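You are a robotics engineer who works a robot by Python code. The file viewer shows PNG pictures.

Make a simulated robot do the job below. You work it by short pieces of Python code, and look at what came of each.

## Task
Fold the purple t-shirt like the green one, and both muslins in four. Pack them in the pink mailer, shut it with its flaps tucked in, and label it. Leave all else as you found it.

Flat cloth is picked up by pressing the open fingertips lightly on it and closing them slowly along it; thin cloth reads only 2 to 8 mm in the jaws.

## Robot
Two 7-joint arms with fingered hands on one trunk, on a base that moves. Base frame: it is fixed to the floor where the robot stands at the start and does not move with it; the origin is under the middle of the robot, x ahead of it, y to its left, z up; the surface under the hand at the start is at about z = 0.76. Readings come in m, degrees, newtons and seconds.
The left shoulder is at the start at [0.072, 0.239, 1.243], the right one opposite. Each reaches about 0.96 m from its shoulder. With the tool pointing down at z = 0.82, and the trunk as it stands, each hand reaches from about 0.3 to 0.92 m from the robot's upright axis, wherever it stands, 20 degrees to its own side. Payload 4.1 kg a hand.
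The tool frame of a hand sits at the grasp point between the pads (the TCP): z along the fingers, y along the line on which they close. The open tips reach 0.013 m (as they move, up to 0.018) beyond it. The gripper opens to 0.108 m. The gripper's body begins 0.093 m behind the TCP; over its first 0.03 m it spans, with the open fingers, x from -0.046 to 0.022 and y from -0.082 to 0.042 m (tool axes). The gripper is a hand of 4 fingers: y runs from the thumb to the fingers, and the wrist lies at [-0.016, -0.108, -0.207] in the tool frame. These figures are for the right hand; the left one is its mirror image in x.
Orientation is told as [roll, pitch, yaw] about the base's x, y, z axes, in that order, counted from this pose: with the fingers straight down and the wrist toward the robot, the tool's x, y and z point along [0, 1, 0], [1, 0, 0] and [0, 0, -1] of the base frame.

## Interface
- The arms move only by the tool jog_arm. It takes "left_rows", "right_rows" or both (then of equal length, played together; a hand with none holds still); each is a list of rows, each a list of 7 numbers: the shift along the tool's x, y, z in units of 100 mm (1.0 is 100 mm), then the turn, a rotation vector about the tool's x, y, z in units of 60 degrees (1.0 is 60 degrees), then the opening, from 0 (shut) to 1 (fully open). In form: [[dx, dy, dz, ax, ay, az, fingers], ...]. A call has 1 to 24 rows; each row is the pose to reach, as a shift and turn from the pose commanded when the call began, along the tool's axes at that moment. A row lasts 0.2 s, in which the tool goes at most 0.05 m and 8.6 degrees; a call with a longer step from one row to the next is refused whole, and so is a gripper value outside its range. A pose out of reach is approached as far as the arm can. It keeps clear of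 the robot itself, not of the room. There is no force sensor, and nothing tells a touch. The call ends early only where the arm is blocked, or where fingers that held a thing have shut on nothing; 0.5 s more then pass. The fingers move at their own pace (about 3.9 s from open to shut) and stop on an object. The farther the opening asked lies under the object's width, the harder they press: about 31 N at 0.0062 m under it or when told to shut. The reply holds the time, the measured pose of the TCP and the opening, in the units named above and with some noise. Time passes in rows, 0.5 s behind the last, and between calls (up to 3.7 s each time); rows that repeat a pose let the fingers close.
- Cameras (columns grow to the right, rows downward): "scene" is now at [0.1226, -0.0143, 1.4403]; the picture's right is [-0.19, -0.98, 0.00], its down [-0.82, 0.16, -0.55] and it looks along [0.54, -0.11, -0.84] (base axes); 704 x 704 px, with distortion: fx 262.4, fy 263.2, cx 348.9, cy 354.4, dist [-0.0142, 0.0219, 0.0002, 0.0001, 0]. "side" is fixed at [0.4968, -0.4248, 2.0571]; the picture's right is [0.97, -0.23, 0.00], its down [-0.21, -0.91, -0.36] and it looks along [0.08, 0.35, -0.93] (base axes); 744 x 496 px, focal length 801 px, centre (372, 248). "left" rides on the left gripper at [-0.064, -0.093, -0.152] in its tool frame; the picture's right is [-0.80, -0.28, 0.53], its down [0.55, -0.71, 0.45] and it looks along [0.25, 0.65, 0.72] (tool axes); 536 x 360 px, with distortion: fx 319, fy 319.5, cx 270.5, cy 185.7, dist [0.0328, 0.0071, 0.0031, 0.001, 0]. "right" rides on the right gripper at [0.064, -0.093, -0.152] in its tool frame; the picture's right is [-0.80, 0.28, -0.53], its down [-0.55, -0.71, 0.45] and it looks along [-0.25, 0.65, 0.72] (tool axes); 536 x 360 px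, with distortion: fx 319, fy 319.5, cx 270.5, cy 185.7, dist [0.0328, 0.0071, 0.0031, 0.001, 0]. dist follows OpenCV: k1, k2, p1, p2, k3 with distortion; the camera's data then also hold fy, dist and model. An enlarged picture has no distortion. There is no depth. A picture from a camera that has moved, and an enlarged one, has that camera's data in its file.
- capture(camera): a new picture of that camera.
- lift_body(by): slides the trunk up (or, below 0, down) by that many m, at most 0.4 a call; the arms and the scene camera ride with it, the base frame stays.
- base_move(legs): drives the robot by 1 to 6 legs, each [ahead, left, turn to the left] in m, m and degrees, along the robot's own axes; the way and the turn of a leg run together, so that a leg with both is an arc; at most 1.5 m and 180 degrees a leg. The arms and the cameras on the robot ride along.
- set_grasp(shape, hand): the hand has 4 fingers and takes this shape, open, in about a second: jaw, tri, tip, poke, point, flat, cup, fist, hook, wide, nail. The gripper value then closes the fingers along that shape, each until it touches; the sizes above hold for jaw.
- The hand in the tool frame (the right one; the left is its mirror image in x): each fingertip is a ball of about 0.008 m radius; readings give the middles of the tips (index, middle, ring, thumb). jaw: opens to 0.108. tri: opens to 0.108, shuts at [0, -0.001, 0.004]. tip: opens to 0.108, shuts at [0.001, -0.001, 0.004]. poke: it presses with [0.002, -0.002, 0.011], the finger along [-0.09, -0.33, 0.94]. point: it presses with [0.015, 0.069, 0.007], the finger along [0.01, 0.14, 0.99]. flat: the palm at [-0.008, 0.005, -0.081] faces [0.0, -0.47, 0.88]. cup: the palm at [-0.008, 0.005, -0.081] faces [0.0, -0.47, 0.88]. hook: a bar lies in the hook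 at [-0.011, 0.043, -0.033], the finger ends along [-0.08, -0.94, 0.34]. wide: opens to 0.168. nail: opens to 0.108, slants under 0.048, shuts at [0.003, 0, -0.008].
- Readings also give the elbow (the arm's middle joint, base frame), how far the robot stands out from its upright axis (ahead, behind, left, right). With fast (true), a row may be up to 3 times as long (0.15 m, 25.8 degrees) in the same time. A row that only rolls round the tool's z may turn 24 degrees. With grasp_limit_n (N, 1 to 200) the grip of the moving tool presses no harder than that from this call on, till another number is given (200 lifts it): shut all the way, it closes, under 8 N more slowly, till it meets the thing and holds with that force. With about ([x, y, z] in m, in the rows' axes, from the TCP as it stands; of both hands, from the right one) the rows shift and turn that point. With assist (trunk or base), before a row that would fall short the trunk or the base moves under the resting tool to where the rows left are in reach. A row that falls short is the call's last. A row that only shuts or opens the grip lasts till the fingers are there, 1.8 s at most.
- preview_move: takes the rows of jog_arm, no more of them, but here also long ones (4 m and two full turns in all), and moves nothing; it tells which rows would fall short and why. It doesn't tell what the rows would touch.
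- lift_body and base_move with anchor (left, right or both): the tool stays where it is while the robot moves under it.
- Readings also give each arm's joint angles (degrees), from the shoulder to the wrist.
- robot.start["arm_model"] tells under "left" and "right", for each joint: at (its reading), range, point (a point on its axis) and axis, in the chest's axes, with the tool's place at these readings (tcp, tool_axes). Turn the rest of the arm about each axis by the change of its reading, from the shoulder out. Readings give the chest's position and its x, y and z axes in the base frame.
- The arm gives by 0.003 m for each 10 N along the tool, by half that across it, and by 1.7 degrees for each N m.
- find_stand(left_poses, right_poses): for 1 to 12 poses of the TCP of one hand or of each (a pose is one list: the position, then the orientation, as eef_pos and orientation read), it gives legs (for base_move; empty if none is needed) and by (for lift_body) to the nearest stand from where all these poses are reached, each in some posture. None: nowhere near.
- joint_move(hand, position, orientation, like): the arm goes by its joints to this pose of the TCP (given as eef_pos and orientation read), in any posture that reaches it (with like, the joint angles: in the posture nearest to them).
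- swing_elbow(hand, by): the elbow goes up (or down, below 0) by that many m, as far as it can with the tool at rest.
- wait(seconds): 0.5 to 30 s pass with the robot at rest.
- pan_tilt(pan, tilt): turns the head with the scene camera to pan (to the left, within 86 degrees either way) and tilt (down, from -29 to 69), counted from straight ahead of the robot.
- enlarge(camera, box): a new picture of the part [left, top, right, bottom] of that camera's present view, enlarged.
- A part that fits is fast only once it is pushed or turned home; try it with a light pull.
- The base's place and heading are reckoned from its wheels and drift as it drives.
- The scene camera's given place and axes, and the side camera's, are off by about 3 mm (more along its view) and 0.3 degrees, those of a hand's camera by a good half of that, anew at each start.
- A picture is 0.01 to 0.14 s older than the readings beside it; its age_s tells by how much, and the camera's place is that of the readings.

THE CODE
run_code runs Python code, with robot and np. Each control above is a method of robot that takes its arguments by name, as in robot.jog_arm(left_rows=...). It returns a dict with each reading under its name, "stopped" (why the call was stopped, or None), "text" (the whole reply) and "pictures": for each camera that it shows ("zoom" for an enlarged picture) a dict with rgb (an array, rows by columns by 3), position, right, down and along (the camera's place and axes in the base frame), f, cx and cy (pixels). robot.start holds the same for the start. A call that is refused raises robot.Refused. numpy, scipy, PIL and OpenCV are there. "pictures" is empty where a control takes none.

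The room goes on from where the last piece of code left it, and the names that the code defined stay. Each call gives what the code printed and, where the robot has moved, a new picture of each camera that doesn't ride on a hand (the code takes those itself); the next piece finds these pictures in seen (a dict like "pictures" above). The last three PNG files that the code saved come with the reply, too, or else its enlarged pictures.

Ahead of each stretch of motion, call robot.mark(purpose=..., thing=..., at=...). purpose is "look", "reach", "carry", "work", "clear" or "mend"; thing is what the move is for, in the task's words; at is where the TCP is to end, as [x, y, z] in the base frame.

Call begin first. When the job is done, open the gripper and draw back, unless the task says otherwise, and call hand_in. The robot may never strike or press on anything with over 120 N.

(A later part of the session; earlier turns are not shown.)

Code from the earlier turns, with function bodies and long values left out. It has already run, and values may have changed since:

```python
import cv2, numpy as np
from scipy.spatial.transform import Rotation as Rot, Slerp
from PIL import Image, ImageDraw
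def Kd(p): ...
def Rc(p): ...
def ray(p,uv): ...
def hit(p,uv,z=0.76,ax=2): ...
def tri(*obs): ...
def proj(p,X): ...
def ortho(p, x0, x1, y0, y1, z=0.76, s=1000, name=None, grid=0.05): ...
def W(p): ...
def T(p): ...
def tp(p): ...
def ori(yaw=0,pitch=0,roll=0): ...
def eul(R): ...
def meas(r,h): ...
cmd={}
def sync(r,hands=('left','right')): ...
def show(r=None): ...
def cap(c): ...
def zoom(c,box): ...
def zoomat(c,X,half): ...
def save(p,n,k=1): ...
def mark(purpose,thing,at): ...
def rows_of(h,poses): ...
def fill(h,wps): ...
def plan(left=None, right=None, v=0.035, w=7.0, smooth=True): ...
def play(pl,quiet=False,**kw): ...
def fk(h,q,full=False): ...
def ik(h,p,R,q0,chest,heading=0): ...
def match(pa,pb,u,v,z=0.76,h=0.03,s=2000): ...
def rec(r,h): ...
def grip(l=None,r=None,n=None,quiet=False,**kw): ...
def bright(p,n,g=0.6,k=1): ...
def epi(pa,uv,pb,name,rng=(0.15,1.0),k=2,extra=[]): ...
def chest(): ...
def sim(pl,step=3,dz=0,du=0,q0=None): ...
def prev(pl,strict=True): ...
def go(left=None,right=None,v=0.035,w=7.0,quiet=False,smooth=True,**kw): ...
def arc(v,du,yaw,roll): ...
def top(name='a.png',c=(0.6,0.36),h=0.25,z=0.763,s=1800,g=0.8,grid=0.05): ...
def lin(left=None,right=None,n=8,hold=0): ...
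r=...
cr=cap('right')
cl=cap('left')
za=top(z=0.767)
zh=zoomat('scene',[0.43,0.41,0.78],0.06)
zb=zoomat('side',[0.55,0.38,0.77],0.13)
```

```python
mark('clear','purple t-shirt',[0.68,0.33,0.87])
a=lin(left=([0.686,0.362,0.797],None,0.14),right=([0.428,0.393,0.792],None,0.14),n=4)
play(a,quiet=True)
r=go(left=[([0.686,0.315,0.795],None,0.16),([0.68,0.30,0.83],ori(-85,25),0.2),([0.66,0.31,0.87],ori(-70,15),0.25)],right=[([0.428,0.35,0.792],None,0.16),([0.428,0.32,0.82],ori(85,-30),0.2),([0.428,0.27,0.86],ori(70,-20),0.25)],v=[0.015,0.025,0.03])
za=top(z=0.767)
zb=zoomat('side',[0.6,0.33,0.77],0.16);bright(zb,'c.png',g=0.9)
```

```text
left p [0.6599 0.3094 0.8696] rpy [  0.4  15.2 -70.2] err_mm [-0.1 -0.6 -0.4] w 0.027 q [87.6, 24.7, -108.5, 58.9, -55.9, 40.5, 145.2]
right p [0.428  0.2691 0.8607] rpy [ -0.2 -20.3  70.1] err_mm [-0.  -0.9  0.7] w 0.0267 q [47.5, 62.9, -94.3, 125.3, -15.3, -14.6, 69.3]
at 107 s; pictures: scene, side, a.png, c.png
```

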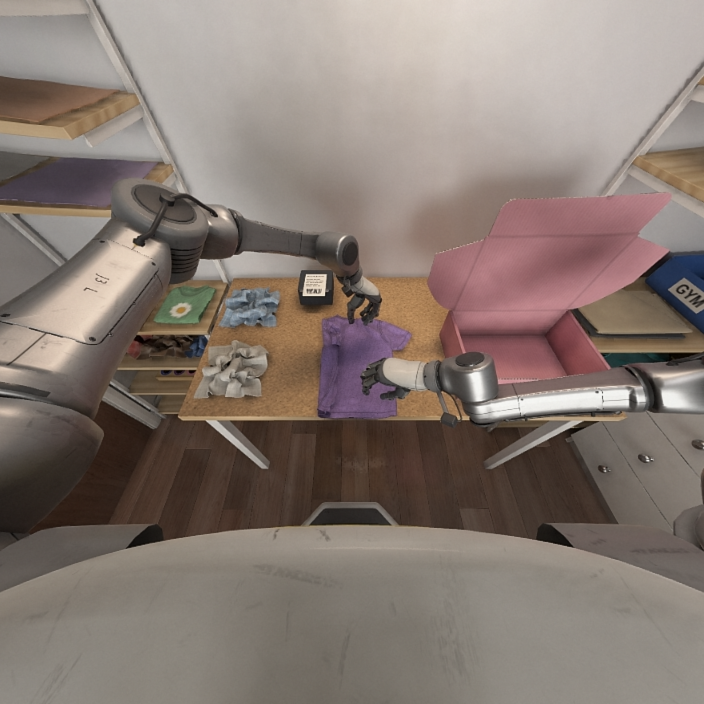

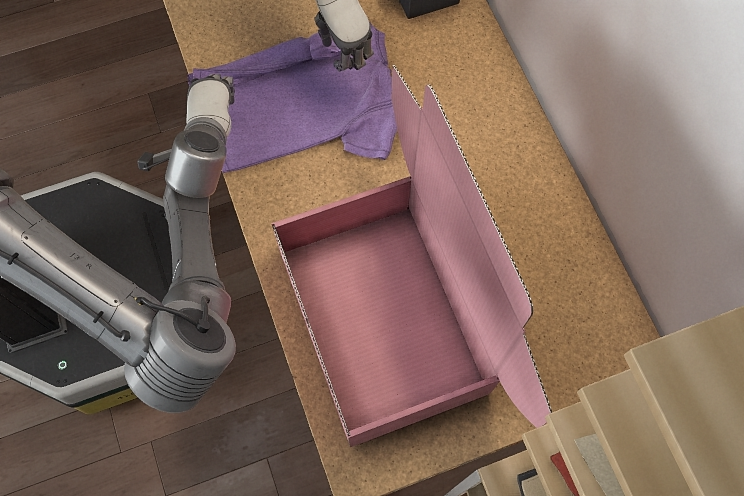

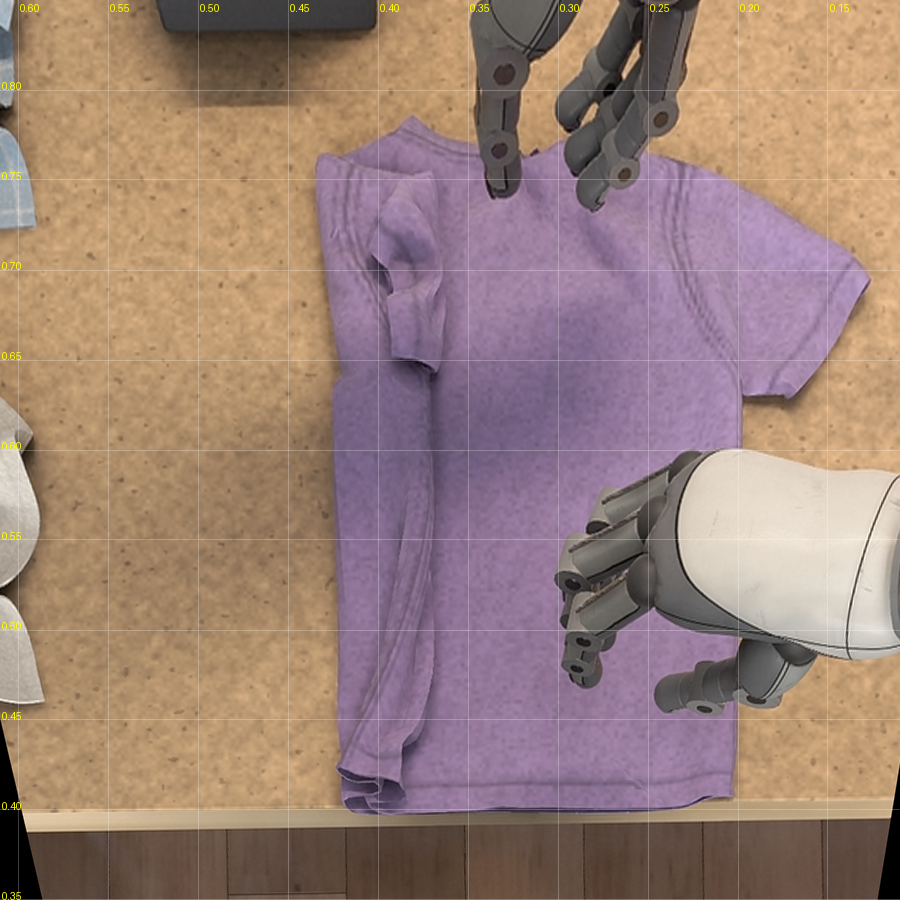

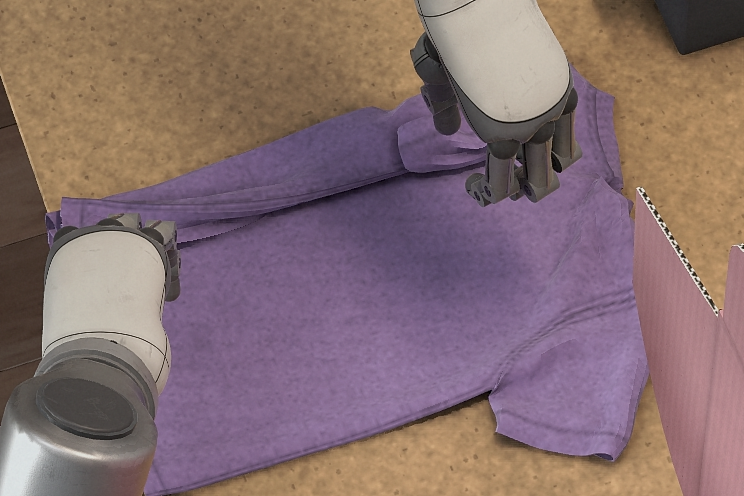

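```python
cr=cap('right');bright(cr,'c.png',k=2,g=0.9);cl=cap('left');bright(cl,'b.png',k=2,g=0.9)
z1_=zoomat('scene',[0.69,0.39,0.78],0.07);z2_=zoomat('scene',[0.44,0.40,0.78],0.06)
a=np.hstack([z1_['rgb'],z2_['rgb']]);Image.fromarray((255*(a/255.)**0.8).astype(np.uint8)).save('a.png')
```

```text
at 107 s; pictures: c.png, b.png, a.png
```

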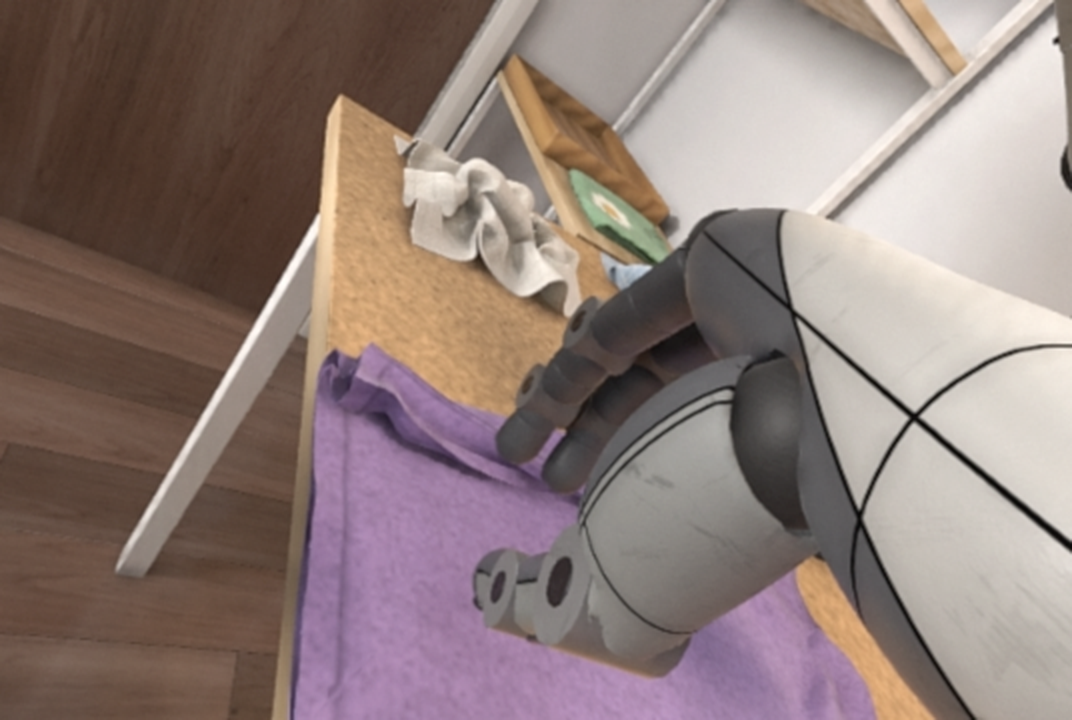

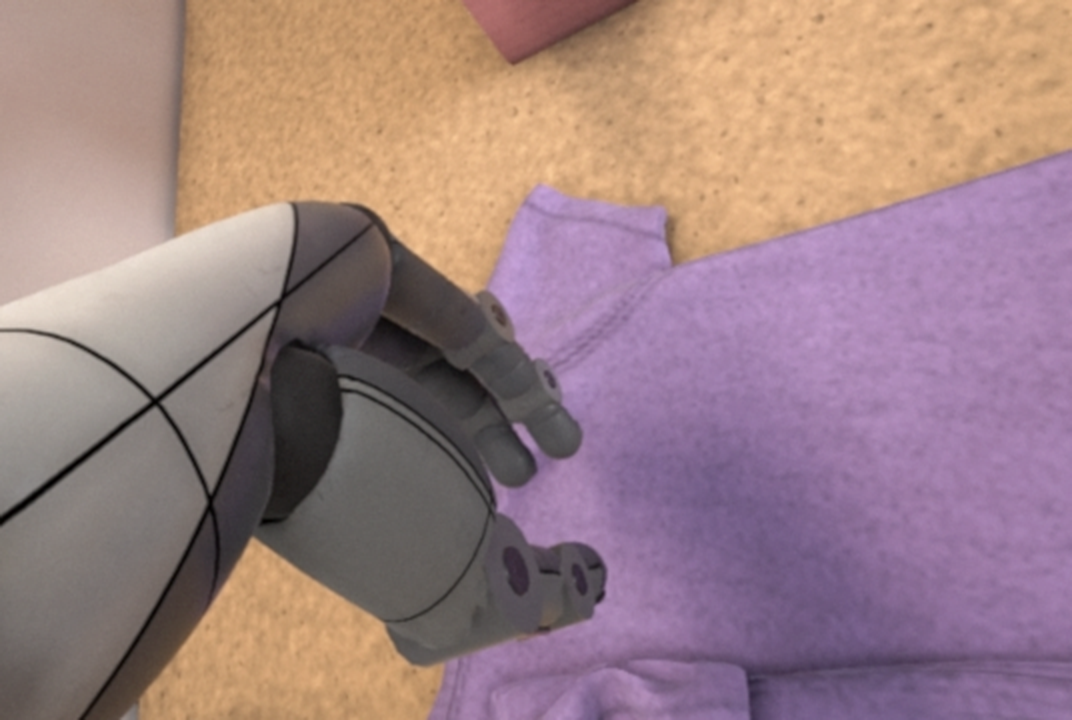

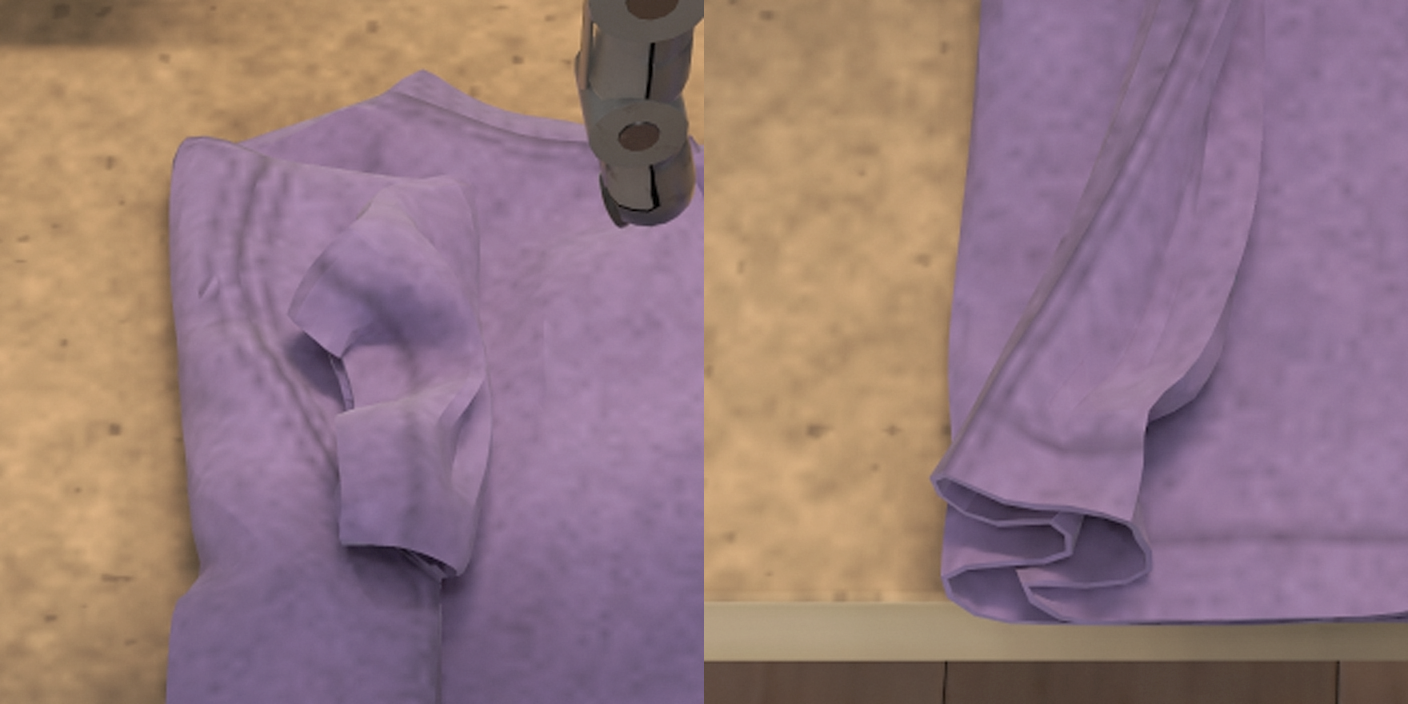

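```python
print('hem corner',tri((cr,(372/2,345/2)),(z2_,(932-704,478))))
print('main fold',tri((cr,(335/2,351/2)),(z2_,(944-704,575))))
print('apex',tri((cr,(345/2,400/2)),(z2_,(1150-704,560))))
zb=zoomat('side',[0.69,0.385,0.78],0.05);bright(zb,'c.png',g=0.8)
print('apex sleeve',tri((cl,(745/2,667/2)),(z1_,(465,570))))
zb2=zoomat('side',[0.44,0.40,0.78],0.05);bright(zb2,'b.png',g=0.8)
```

```text
hem corner (array([0.4183, 0.4209, 0.7818]), np.float64(0.001526227839910622))
main fold (array([0.4043, 0.4187, 0.7718]), np.float64(0.0007037457664073732))
apex (array([0.4083, 0.3838, 0.7735]), np.float64(0.0020684883343695466))
apex sleeve (array([0.6333, 0.3659, 0.7814]), np.float64(0.0005973568586870179))
at 107 s; pictures: c.png, b.png
```

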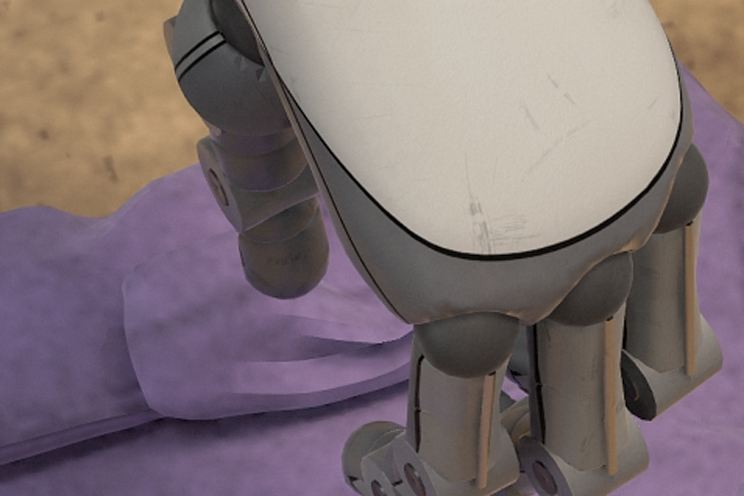

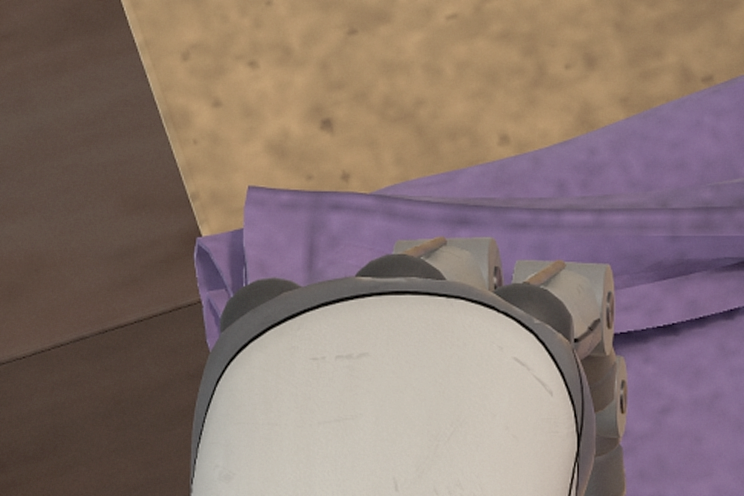

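```python
mark('work','purple t-shirt',[0.437,0.317,0.793])
r=go(left=[([0.668,0.38,0.83],ori(-90,-12),0.5),([0.668,0.385,0.7935],ori(-90,-15),0.5),([0.668,0.35,0.7935]),([0.668,0.28,0.791]),([0.67,0.255,0.83],ori(-90,-8),0.35)],
     right=[([0.437,0.405,0.83],ori(90,12),0.5),([0.437,0.41,0.7935],ori(90,15),0.5),([0.437,0.38,0.7935]),([0.437,0.315,0.791]),([0.432,0.27,0.83],ori(90,5),0.35)],v=[0.03,0.015,0.012,0.015,0.025])
za=top(z=0.767)
zb=zoomat('side',[0.6,0.33,0.77],0.16);bright(zb,'c.png',g=0.9)
```

```text
Traceback (most recent call last):
  File "code46", line 2, in <module>
    r=go(left=[([0.668,0.38,0.83],ori(-90,-12),0.5),([0.668,0.385,0.7935],ori(-90,-15),0.5),([0.668,0.35,0.7935]),([0.668,0.28,0.791]),([0.67,0.255,0.83],ori(-90,-8),0.35)],
  File "code30", line 11, in go
    pl=plan(left,right,v,w,smooth);prev(pl);return play(pl,quiet,**kw)
ValueError: matmul: Input operand 1 does not have enough dimensions (has 0, gufunc core with signature (n?,k),(k,m?)->(n?,m?) requires 1)
at 107 s; pictures: none, as the robot has not moved
```

```python
def fill(h,wps):
    cur=cmd[h];out=[(cur[0].copy(),cur[1],cur[2])]
    for w in wps:
        if w is None: w=[None]
        if w[0] is not None and np.isscalar(w[0]): w=[w]
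        w=list(w)+[None]*(3-len(w));pr=out[-1]
        out.append((pr[0] if w[0] is None else np.array(w[0],float),pr[1] if w[1] is None else w[1],pr[2] if w[2] is None else w[2]))
    return out
r=go(left=[([0.668,0.38,0.83],ori(-90,-12),0.5),([0.668,0.385,0.7935],ori(-90,-15),0.5),([0.668,0.35,0.7935]),([0.668,0.28,0.791]),([0.67,0.255,0.83],ori(-90,-8),0.35)],
     right=[([0.437,0.405,0.83],ori(90,12),0.5),([0.437,0.41,0.7935],ori(90,15),0.5),([0.437,0.38,0.7935]),([0.437,0.315,0.791]),([0.432,0.27,0.83],ori(90,5),0.35)],v=[0.03,0.015,0.012,0.015,0.025])
za=top(z=0.767)
zb=zoomat('side',[0.6,0.33,0.77],0.16);bright(zb,'c.png',g=0.9)
```

```text
left p [0.6705 0.2551 0.8291] rpy [  0.3  -7.9 -90.2] err_mm [ 0.5  0.1 -0.9] w 0.0381 q [68.6, 19.5, -87.4, 44.6, -42.1, 45.4, 97.0]
right p [0.4312 0.2688 0.8307] rpy [-0.2  5.1 90.2] err_mm [-0.8 -1.2  0.7] w 0.0378 q [88.6, 46.1, -131.3, 121.8, 12.6, -12.3, 58.2]
at 111 s; pictures: scene, side, a.png, c.png
```

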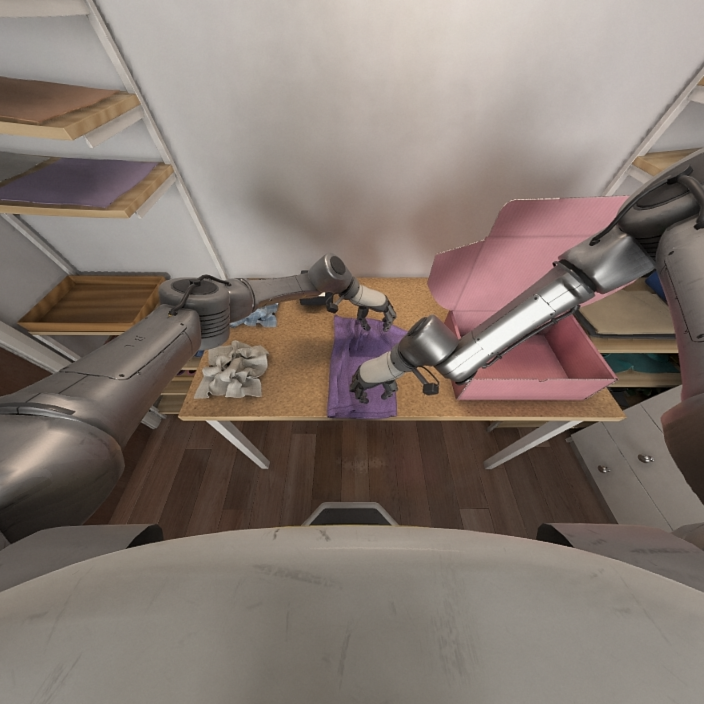

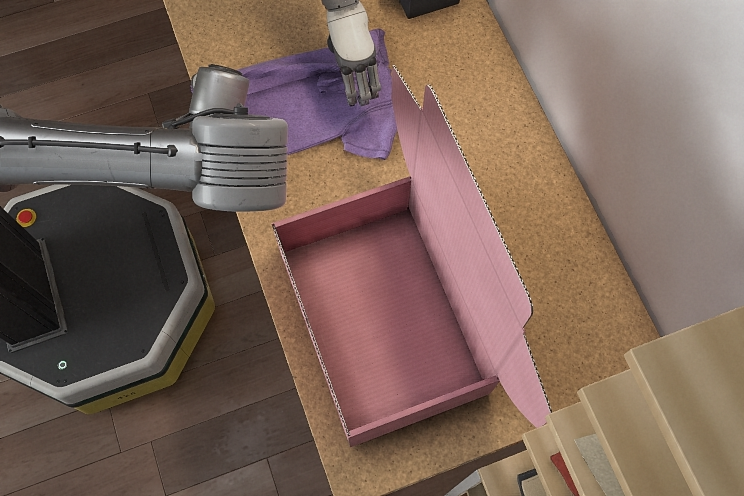

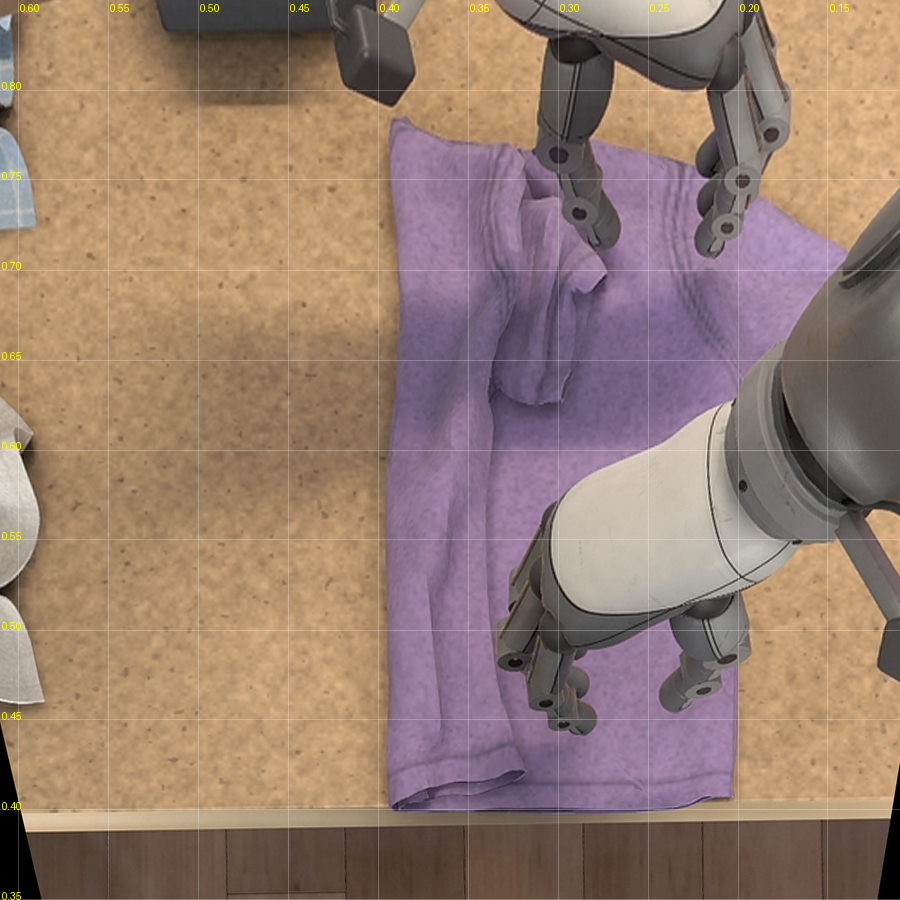

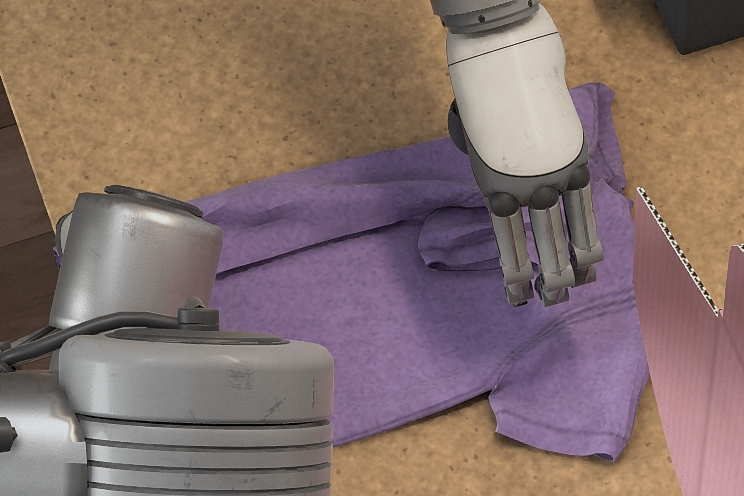

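```python
mark('mend','purple t-shirt',[0.47,0.387,0.788])
r=go(left=[([0.70,0.355,0.83],ori(-90,18),0.35),([0.70,0.369,0.7915],ori(-90,22)),([0.70,0.374,0.7915]),([0.70,0.432,0.7915])],
     right=[([0.47,0.315,0.825],ori(90,13),0.35),([0.47,0.326,0.788],ori(90,15)),([0.47,0.331,0.788]),([0.47,0.384,0.788])],v=[0.03,0.015,0.005,0.012])
za=top(z=0.767)
zb=zoomat('side',[0.6,0.33,0.77],0.16);bright(zb,'c.png',g=0.9)
```

```text
left p [0.7005 0.432  0.7919] rpy [  0.   21.9 -90.2] err_mm [0.5 0.  0.4] w 0.0366 q [75.5, 23.0, -104.1, 36.9, -53.1, 55.5, 105.2]
right p [0.4697 0.383  0.788 ] rpy [ 0.2 14.8 90.2] err_mm [-0.3 -1.   0. ] w 0.0384 q [97.8, 18.3, -135.5, 104.4, 31.8, -9.5, 63.9]
at 115 s; pictures: scene, side, a.png, c.png
```

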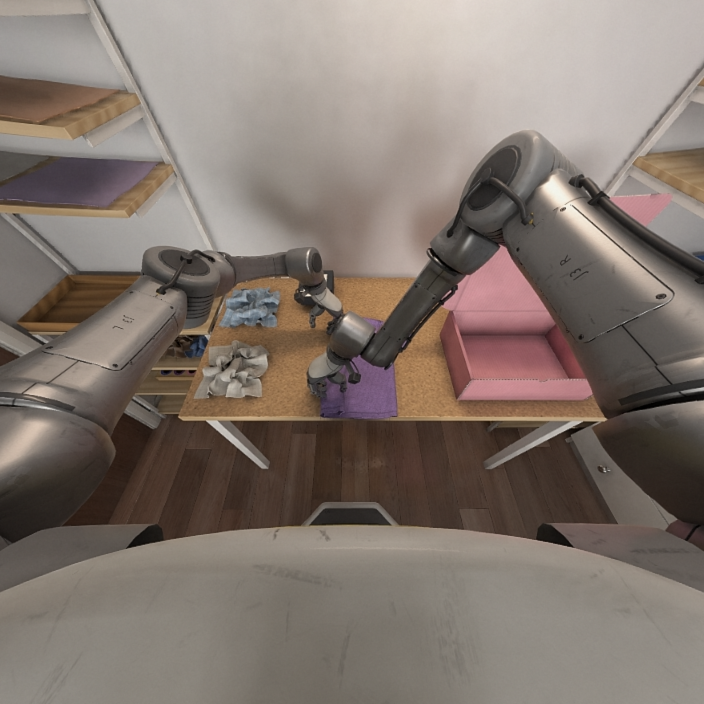

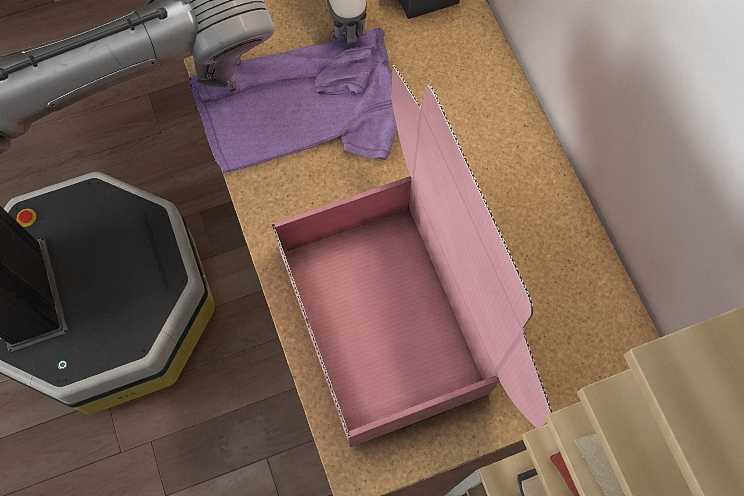

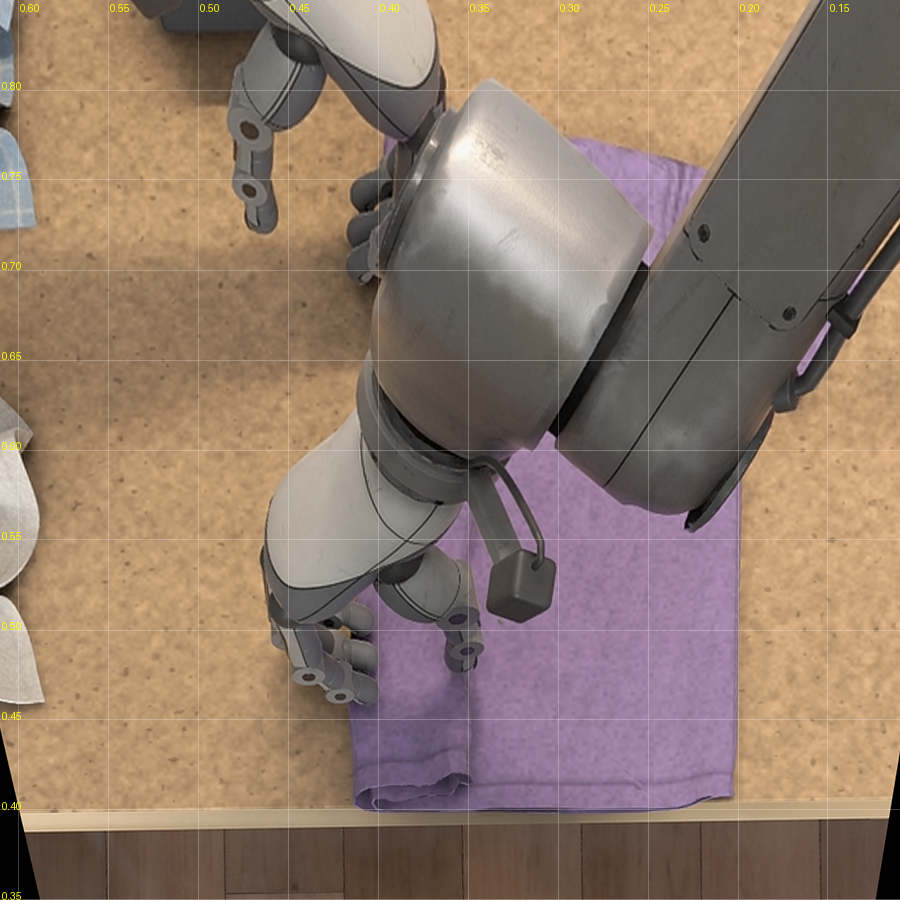

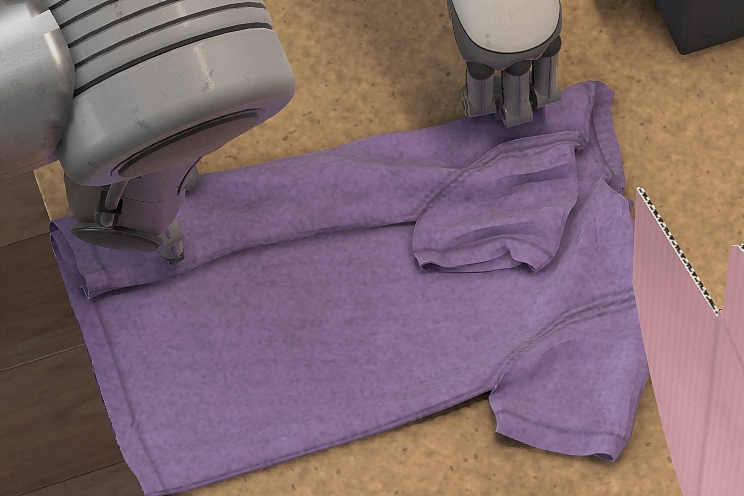

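```python
def tops(name='b.png',c=(0.6,0.33),h=0.22,z=0.767,s=2000,g=0.8):
    p=zoomat('side',[c[0],c[1],0.77],h*1.05);q=dict(p);q['rgb']=(255*(p['rgb']/255.)**g).astype(np.uint8)
    ortho(q,c[0]-h,c[0]+h,c[1]-h,c[1]+h,z,s,name,0.05);return p
zb=tops();cl=cap('left');bright(cl,'c.png',k=2,g=0.9)
```

```text
at 115 s; pictures: b.png, c.png
```

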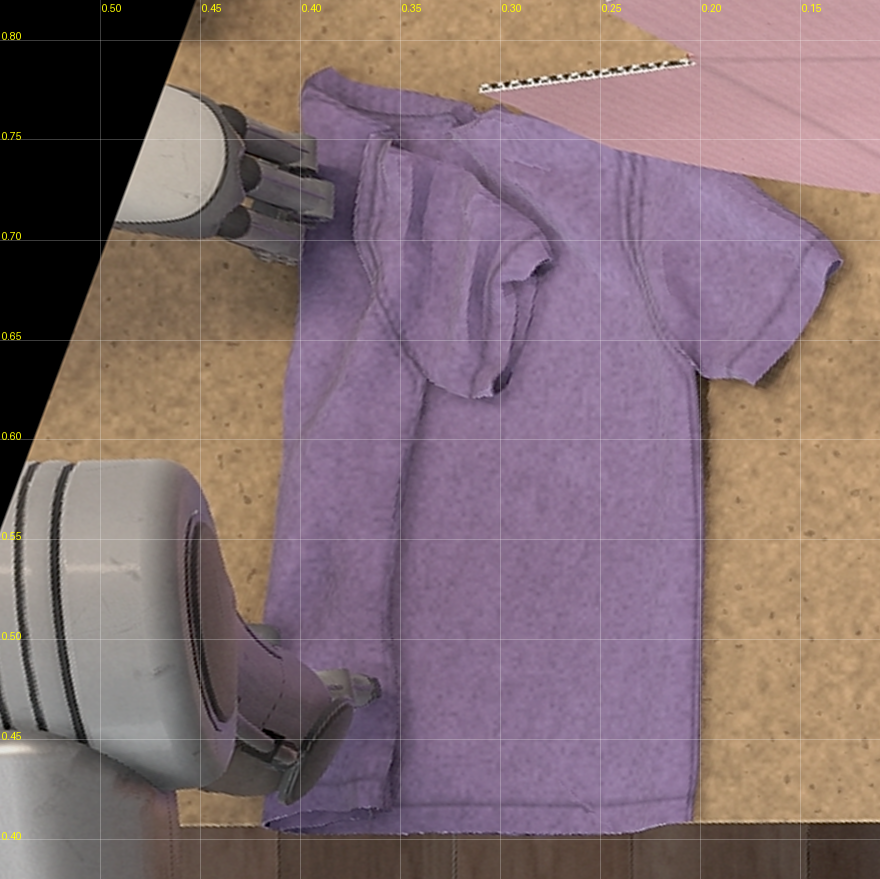

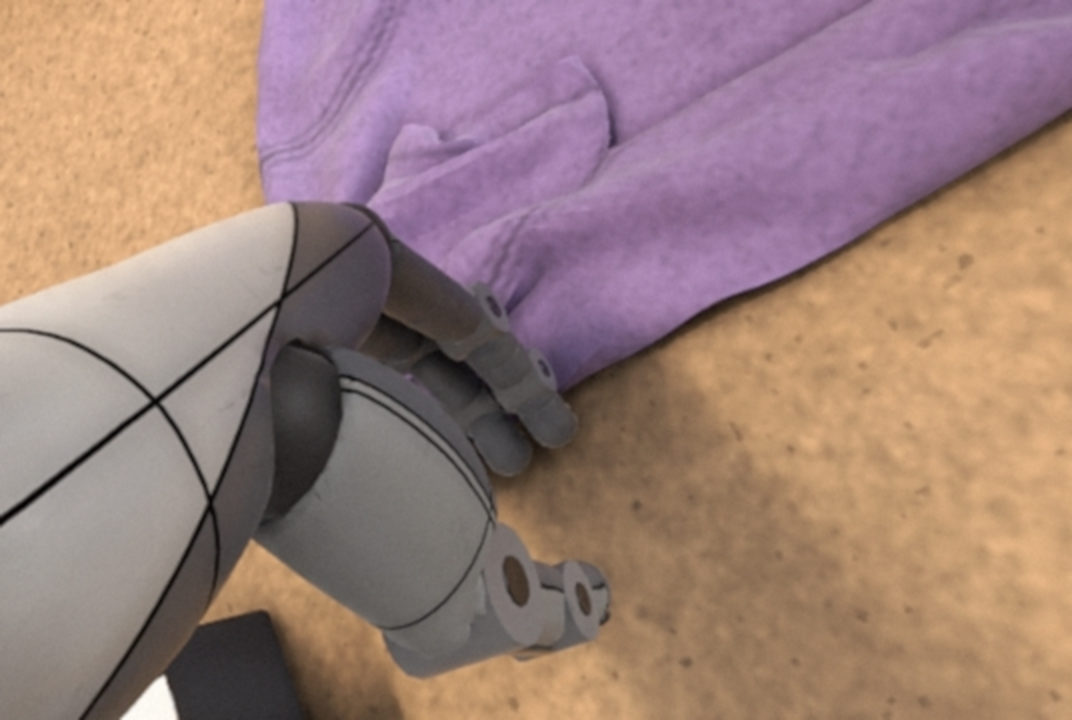

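```python
mark('mend','purple t-shirt',[0.712,0.362,0.779])
r=go(left=[([0.705,0.42,0.82],ori(-90,12),0.3),([0.712,0.365,0.815],ori(-90,0),0.25),([0.712,0.362,0.779],ori(-90,-1))],
     right=[([0.485,0.38,0.815]),([0.525,0.35,0.81]),([0.525,0.349,0.7865])],v=[0.025,0.025,0.015],quiet=True)
r=play(lin(left=([0.712,0.362,0.779],None,0),right=([0.525,0.385,0.7865],),n=7,hold=1));rec(r,'left')
r=go(left=[([0.713,0.38,0.803])],right=[([0.51,0.375,0.82])],v=0.015)
zb=tops();cl=cap('left');bright(cl,'c.png',k=2,g=0.9)
```

```text
left p [0.7121 0.3624 0.7783] rpy [  0.4  -0.9 -90.2] err_mm [ 0.1  0.4 -0.7] w 0.0069 q [66.3, 17.2, -89.9, 24.6, -39.1, 56.9, 84.4]
right p [0.5246 0.3836 0.7867] rpy [ 0.2 14.8 90.2] err_mm [-0.4 -1.4  0.2] w 0.0384 q [100.3, 14.6, -140.9, 94.7, 37.0, 1.5, 62.2]
0.0069 [[-0.0014, 0.0124, 0.0046], [0.0118, 0.0086, 0.0031], [0.0268, 0.0069, 0.0005], [-0.0034, 0.0035, -0.0029]]
left p [0.7128 0.3804 0.8031] rpy [  0.4  -0.9 -90.2] err_mm [-0.2  0.4  0.1] w 0.0009 q [67.6, 22.7, -89.4, 32.4, -40.6, 56.0, 87.6]
right p [0.5098 0.3741 0.8205] rpy [ 0.2 14.8 90.2] err_mm [-0.2 -0.9  0.5] w 0.0384 q [103.9, 18.5, -139.4, 101.9, 35.9, -0.9, 62.8]
at 122 s; pictures: scene, side, b.png, c.png
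```

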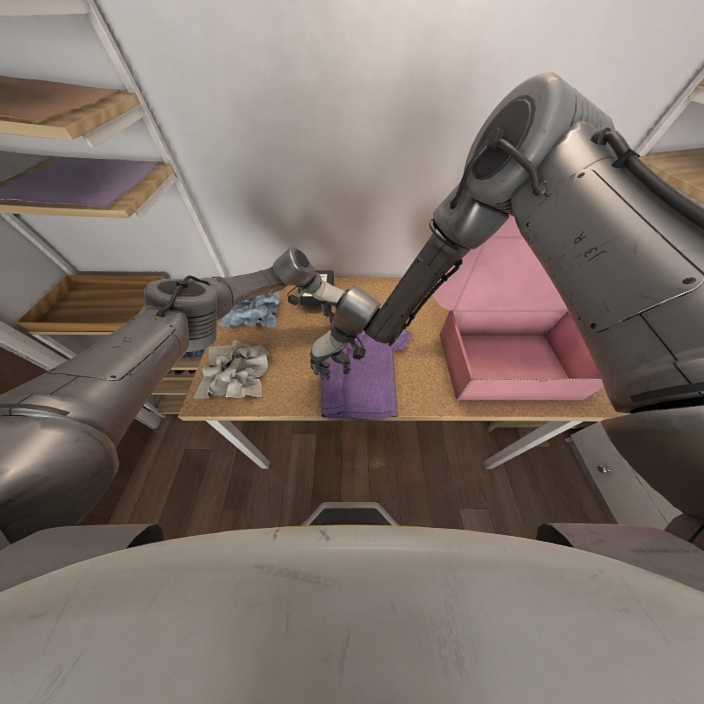

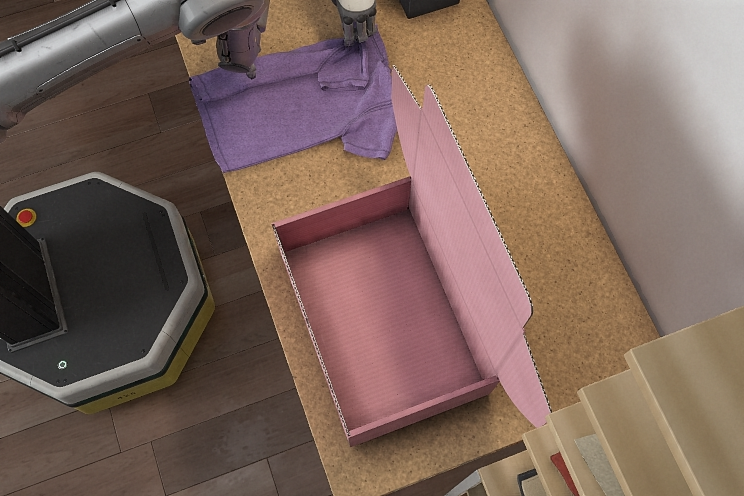

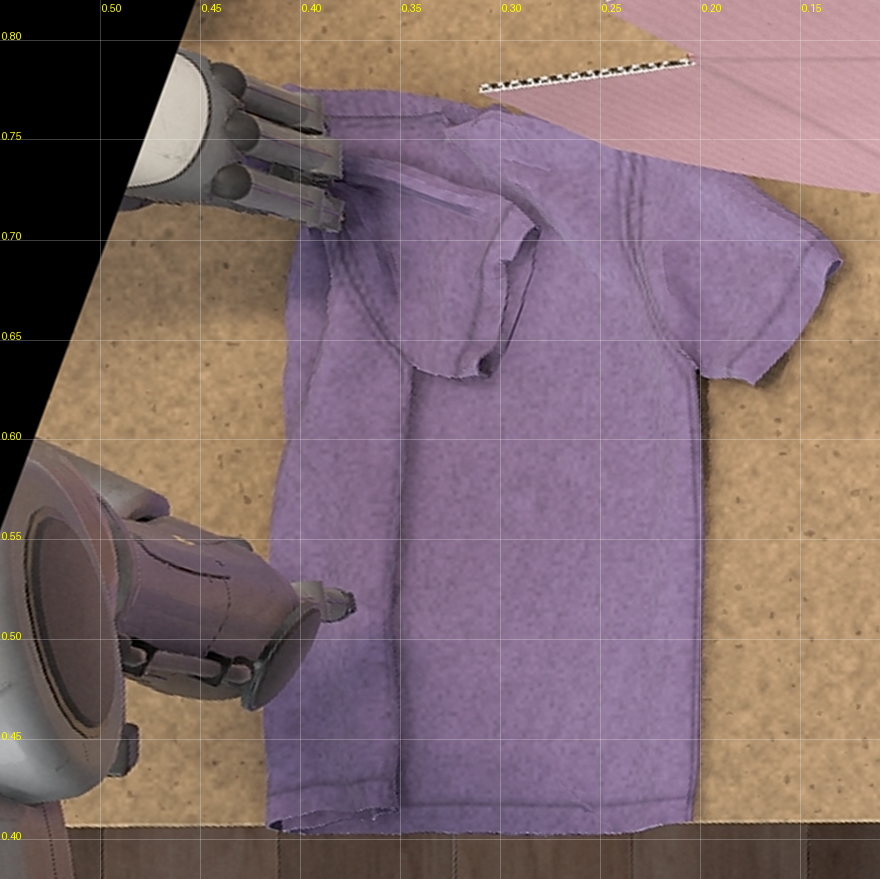

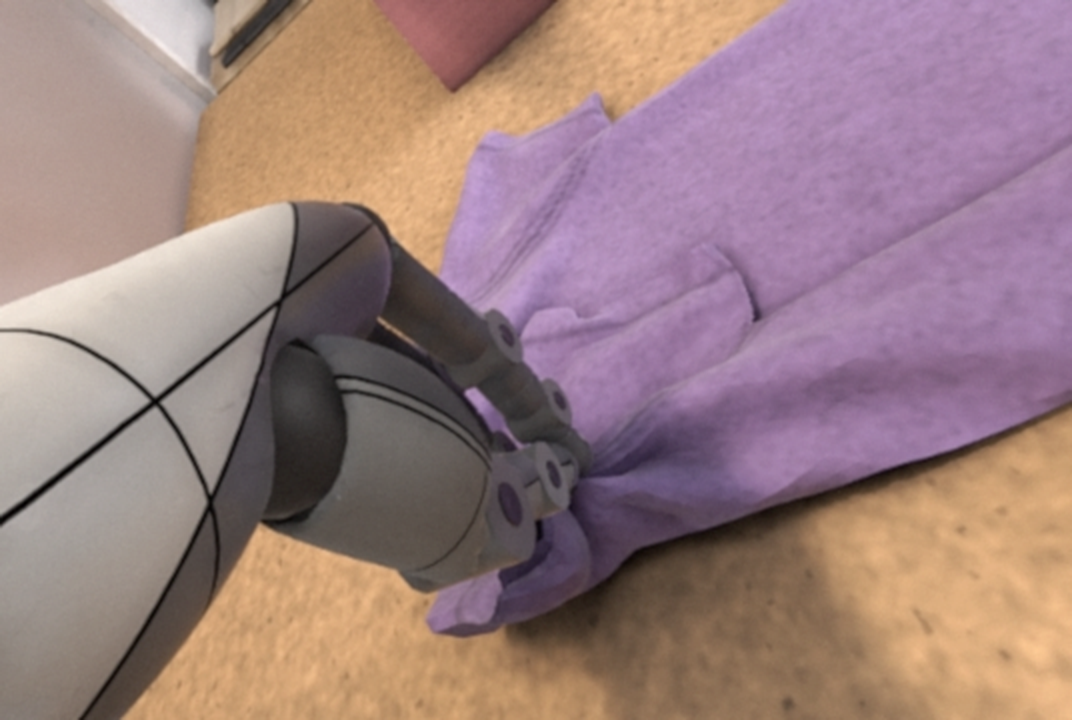

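```python
mark('mend','purple t-shirt',[0.712,0.418,0.782])
r=go(left=[([0.712,0.408,0.802]),([0.712,0.428,0.79]),([0.712,0.42,0.782])],right=[([0.46,0.30,0.83],ori(90,5),0.27)],v=0.012,quiet=True)
r=play(lin(left=([0.712,0.412,0.783],None,0.2),n=4),quiet=True)
r=go(left=[([0.71,0.41,0.83]),([0.68,0.44,0.86],None,0.3)],v=0.025)
zb=tops();za=top(z=0.767);cl=cap('left');bright(cl,'c.png',k=2,g=0.9)
```

```text
left p [0.6792 0.4403 0.86  ] rpy [  0.4  -0.9 -90.2] err_mm [-0.8  0.3  0. ] w 0.0306 q [69.1, 39.6, -88.2, 56.2, -45.1, 52.4, 95.6]
right p [0.46   0.2987 0.8301] rpy [-0.1  5.  90. ] err_mm [-0.  -1.3  0.1] w 0.027 q [90.2, 41.5, -129.8, 116.8, 19.9, -9.9, 55.8]
at 128 s; pictures: scene, side, b.png, a.png, c.png
```

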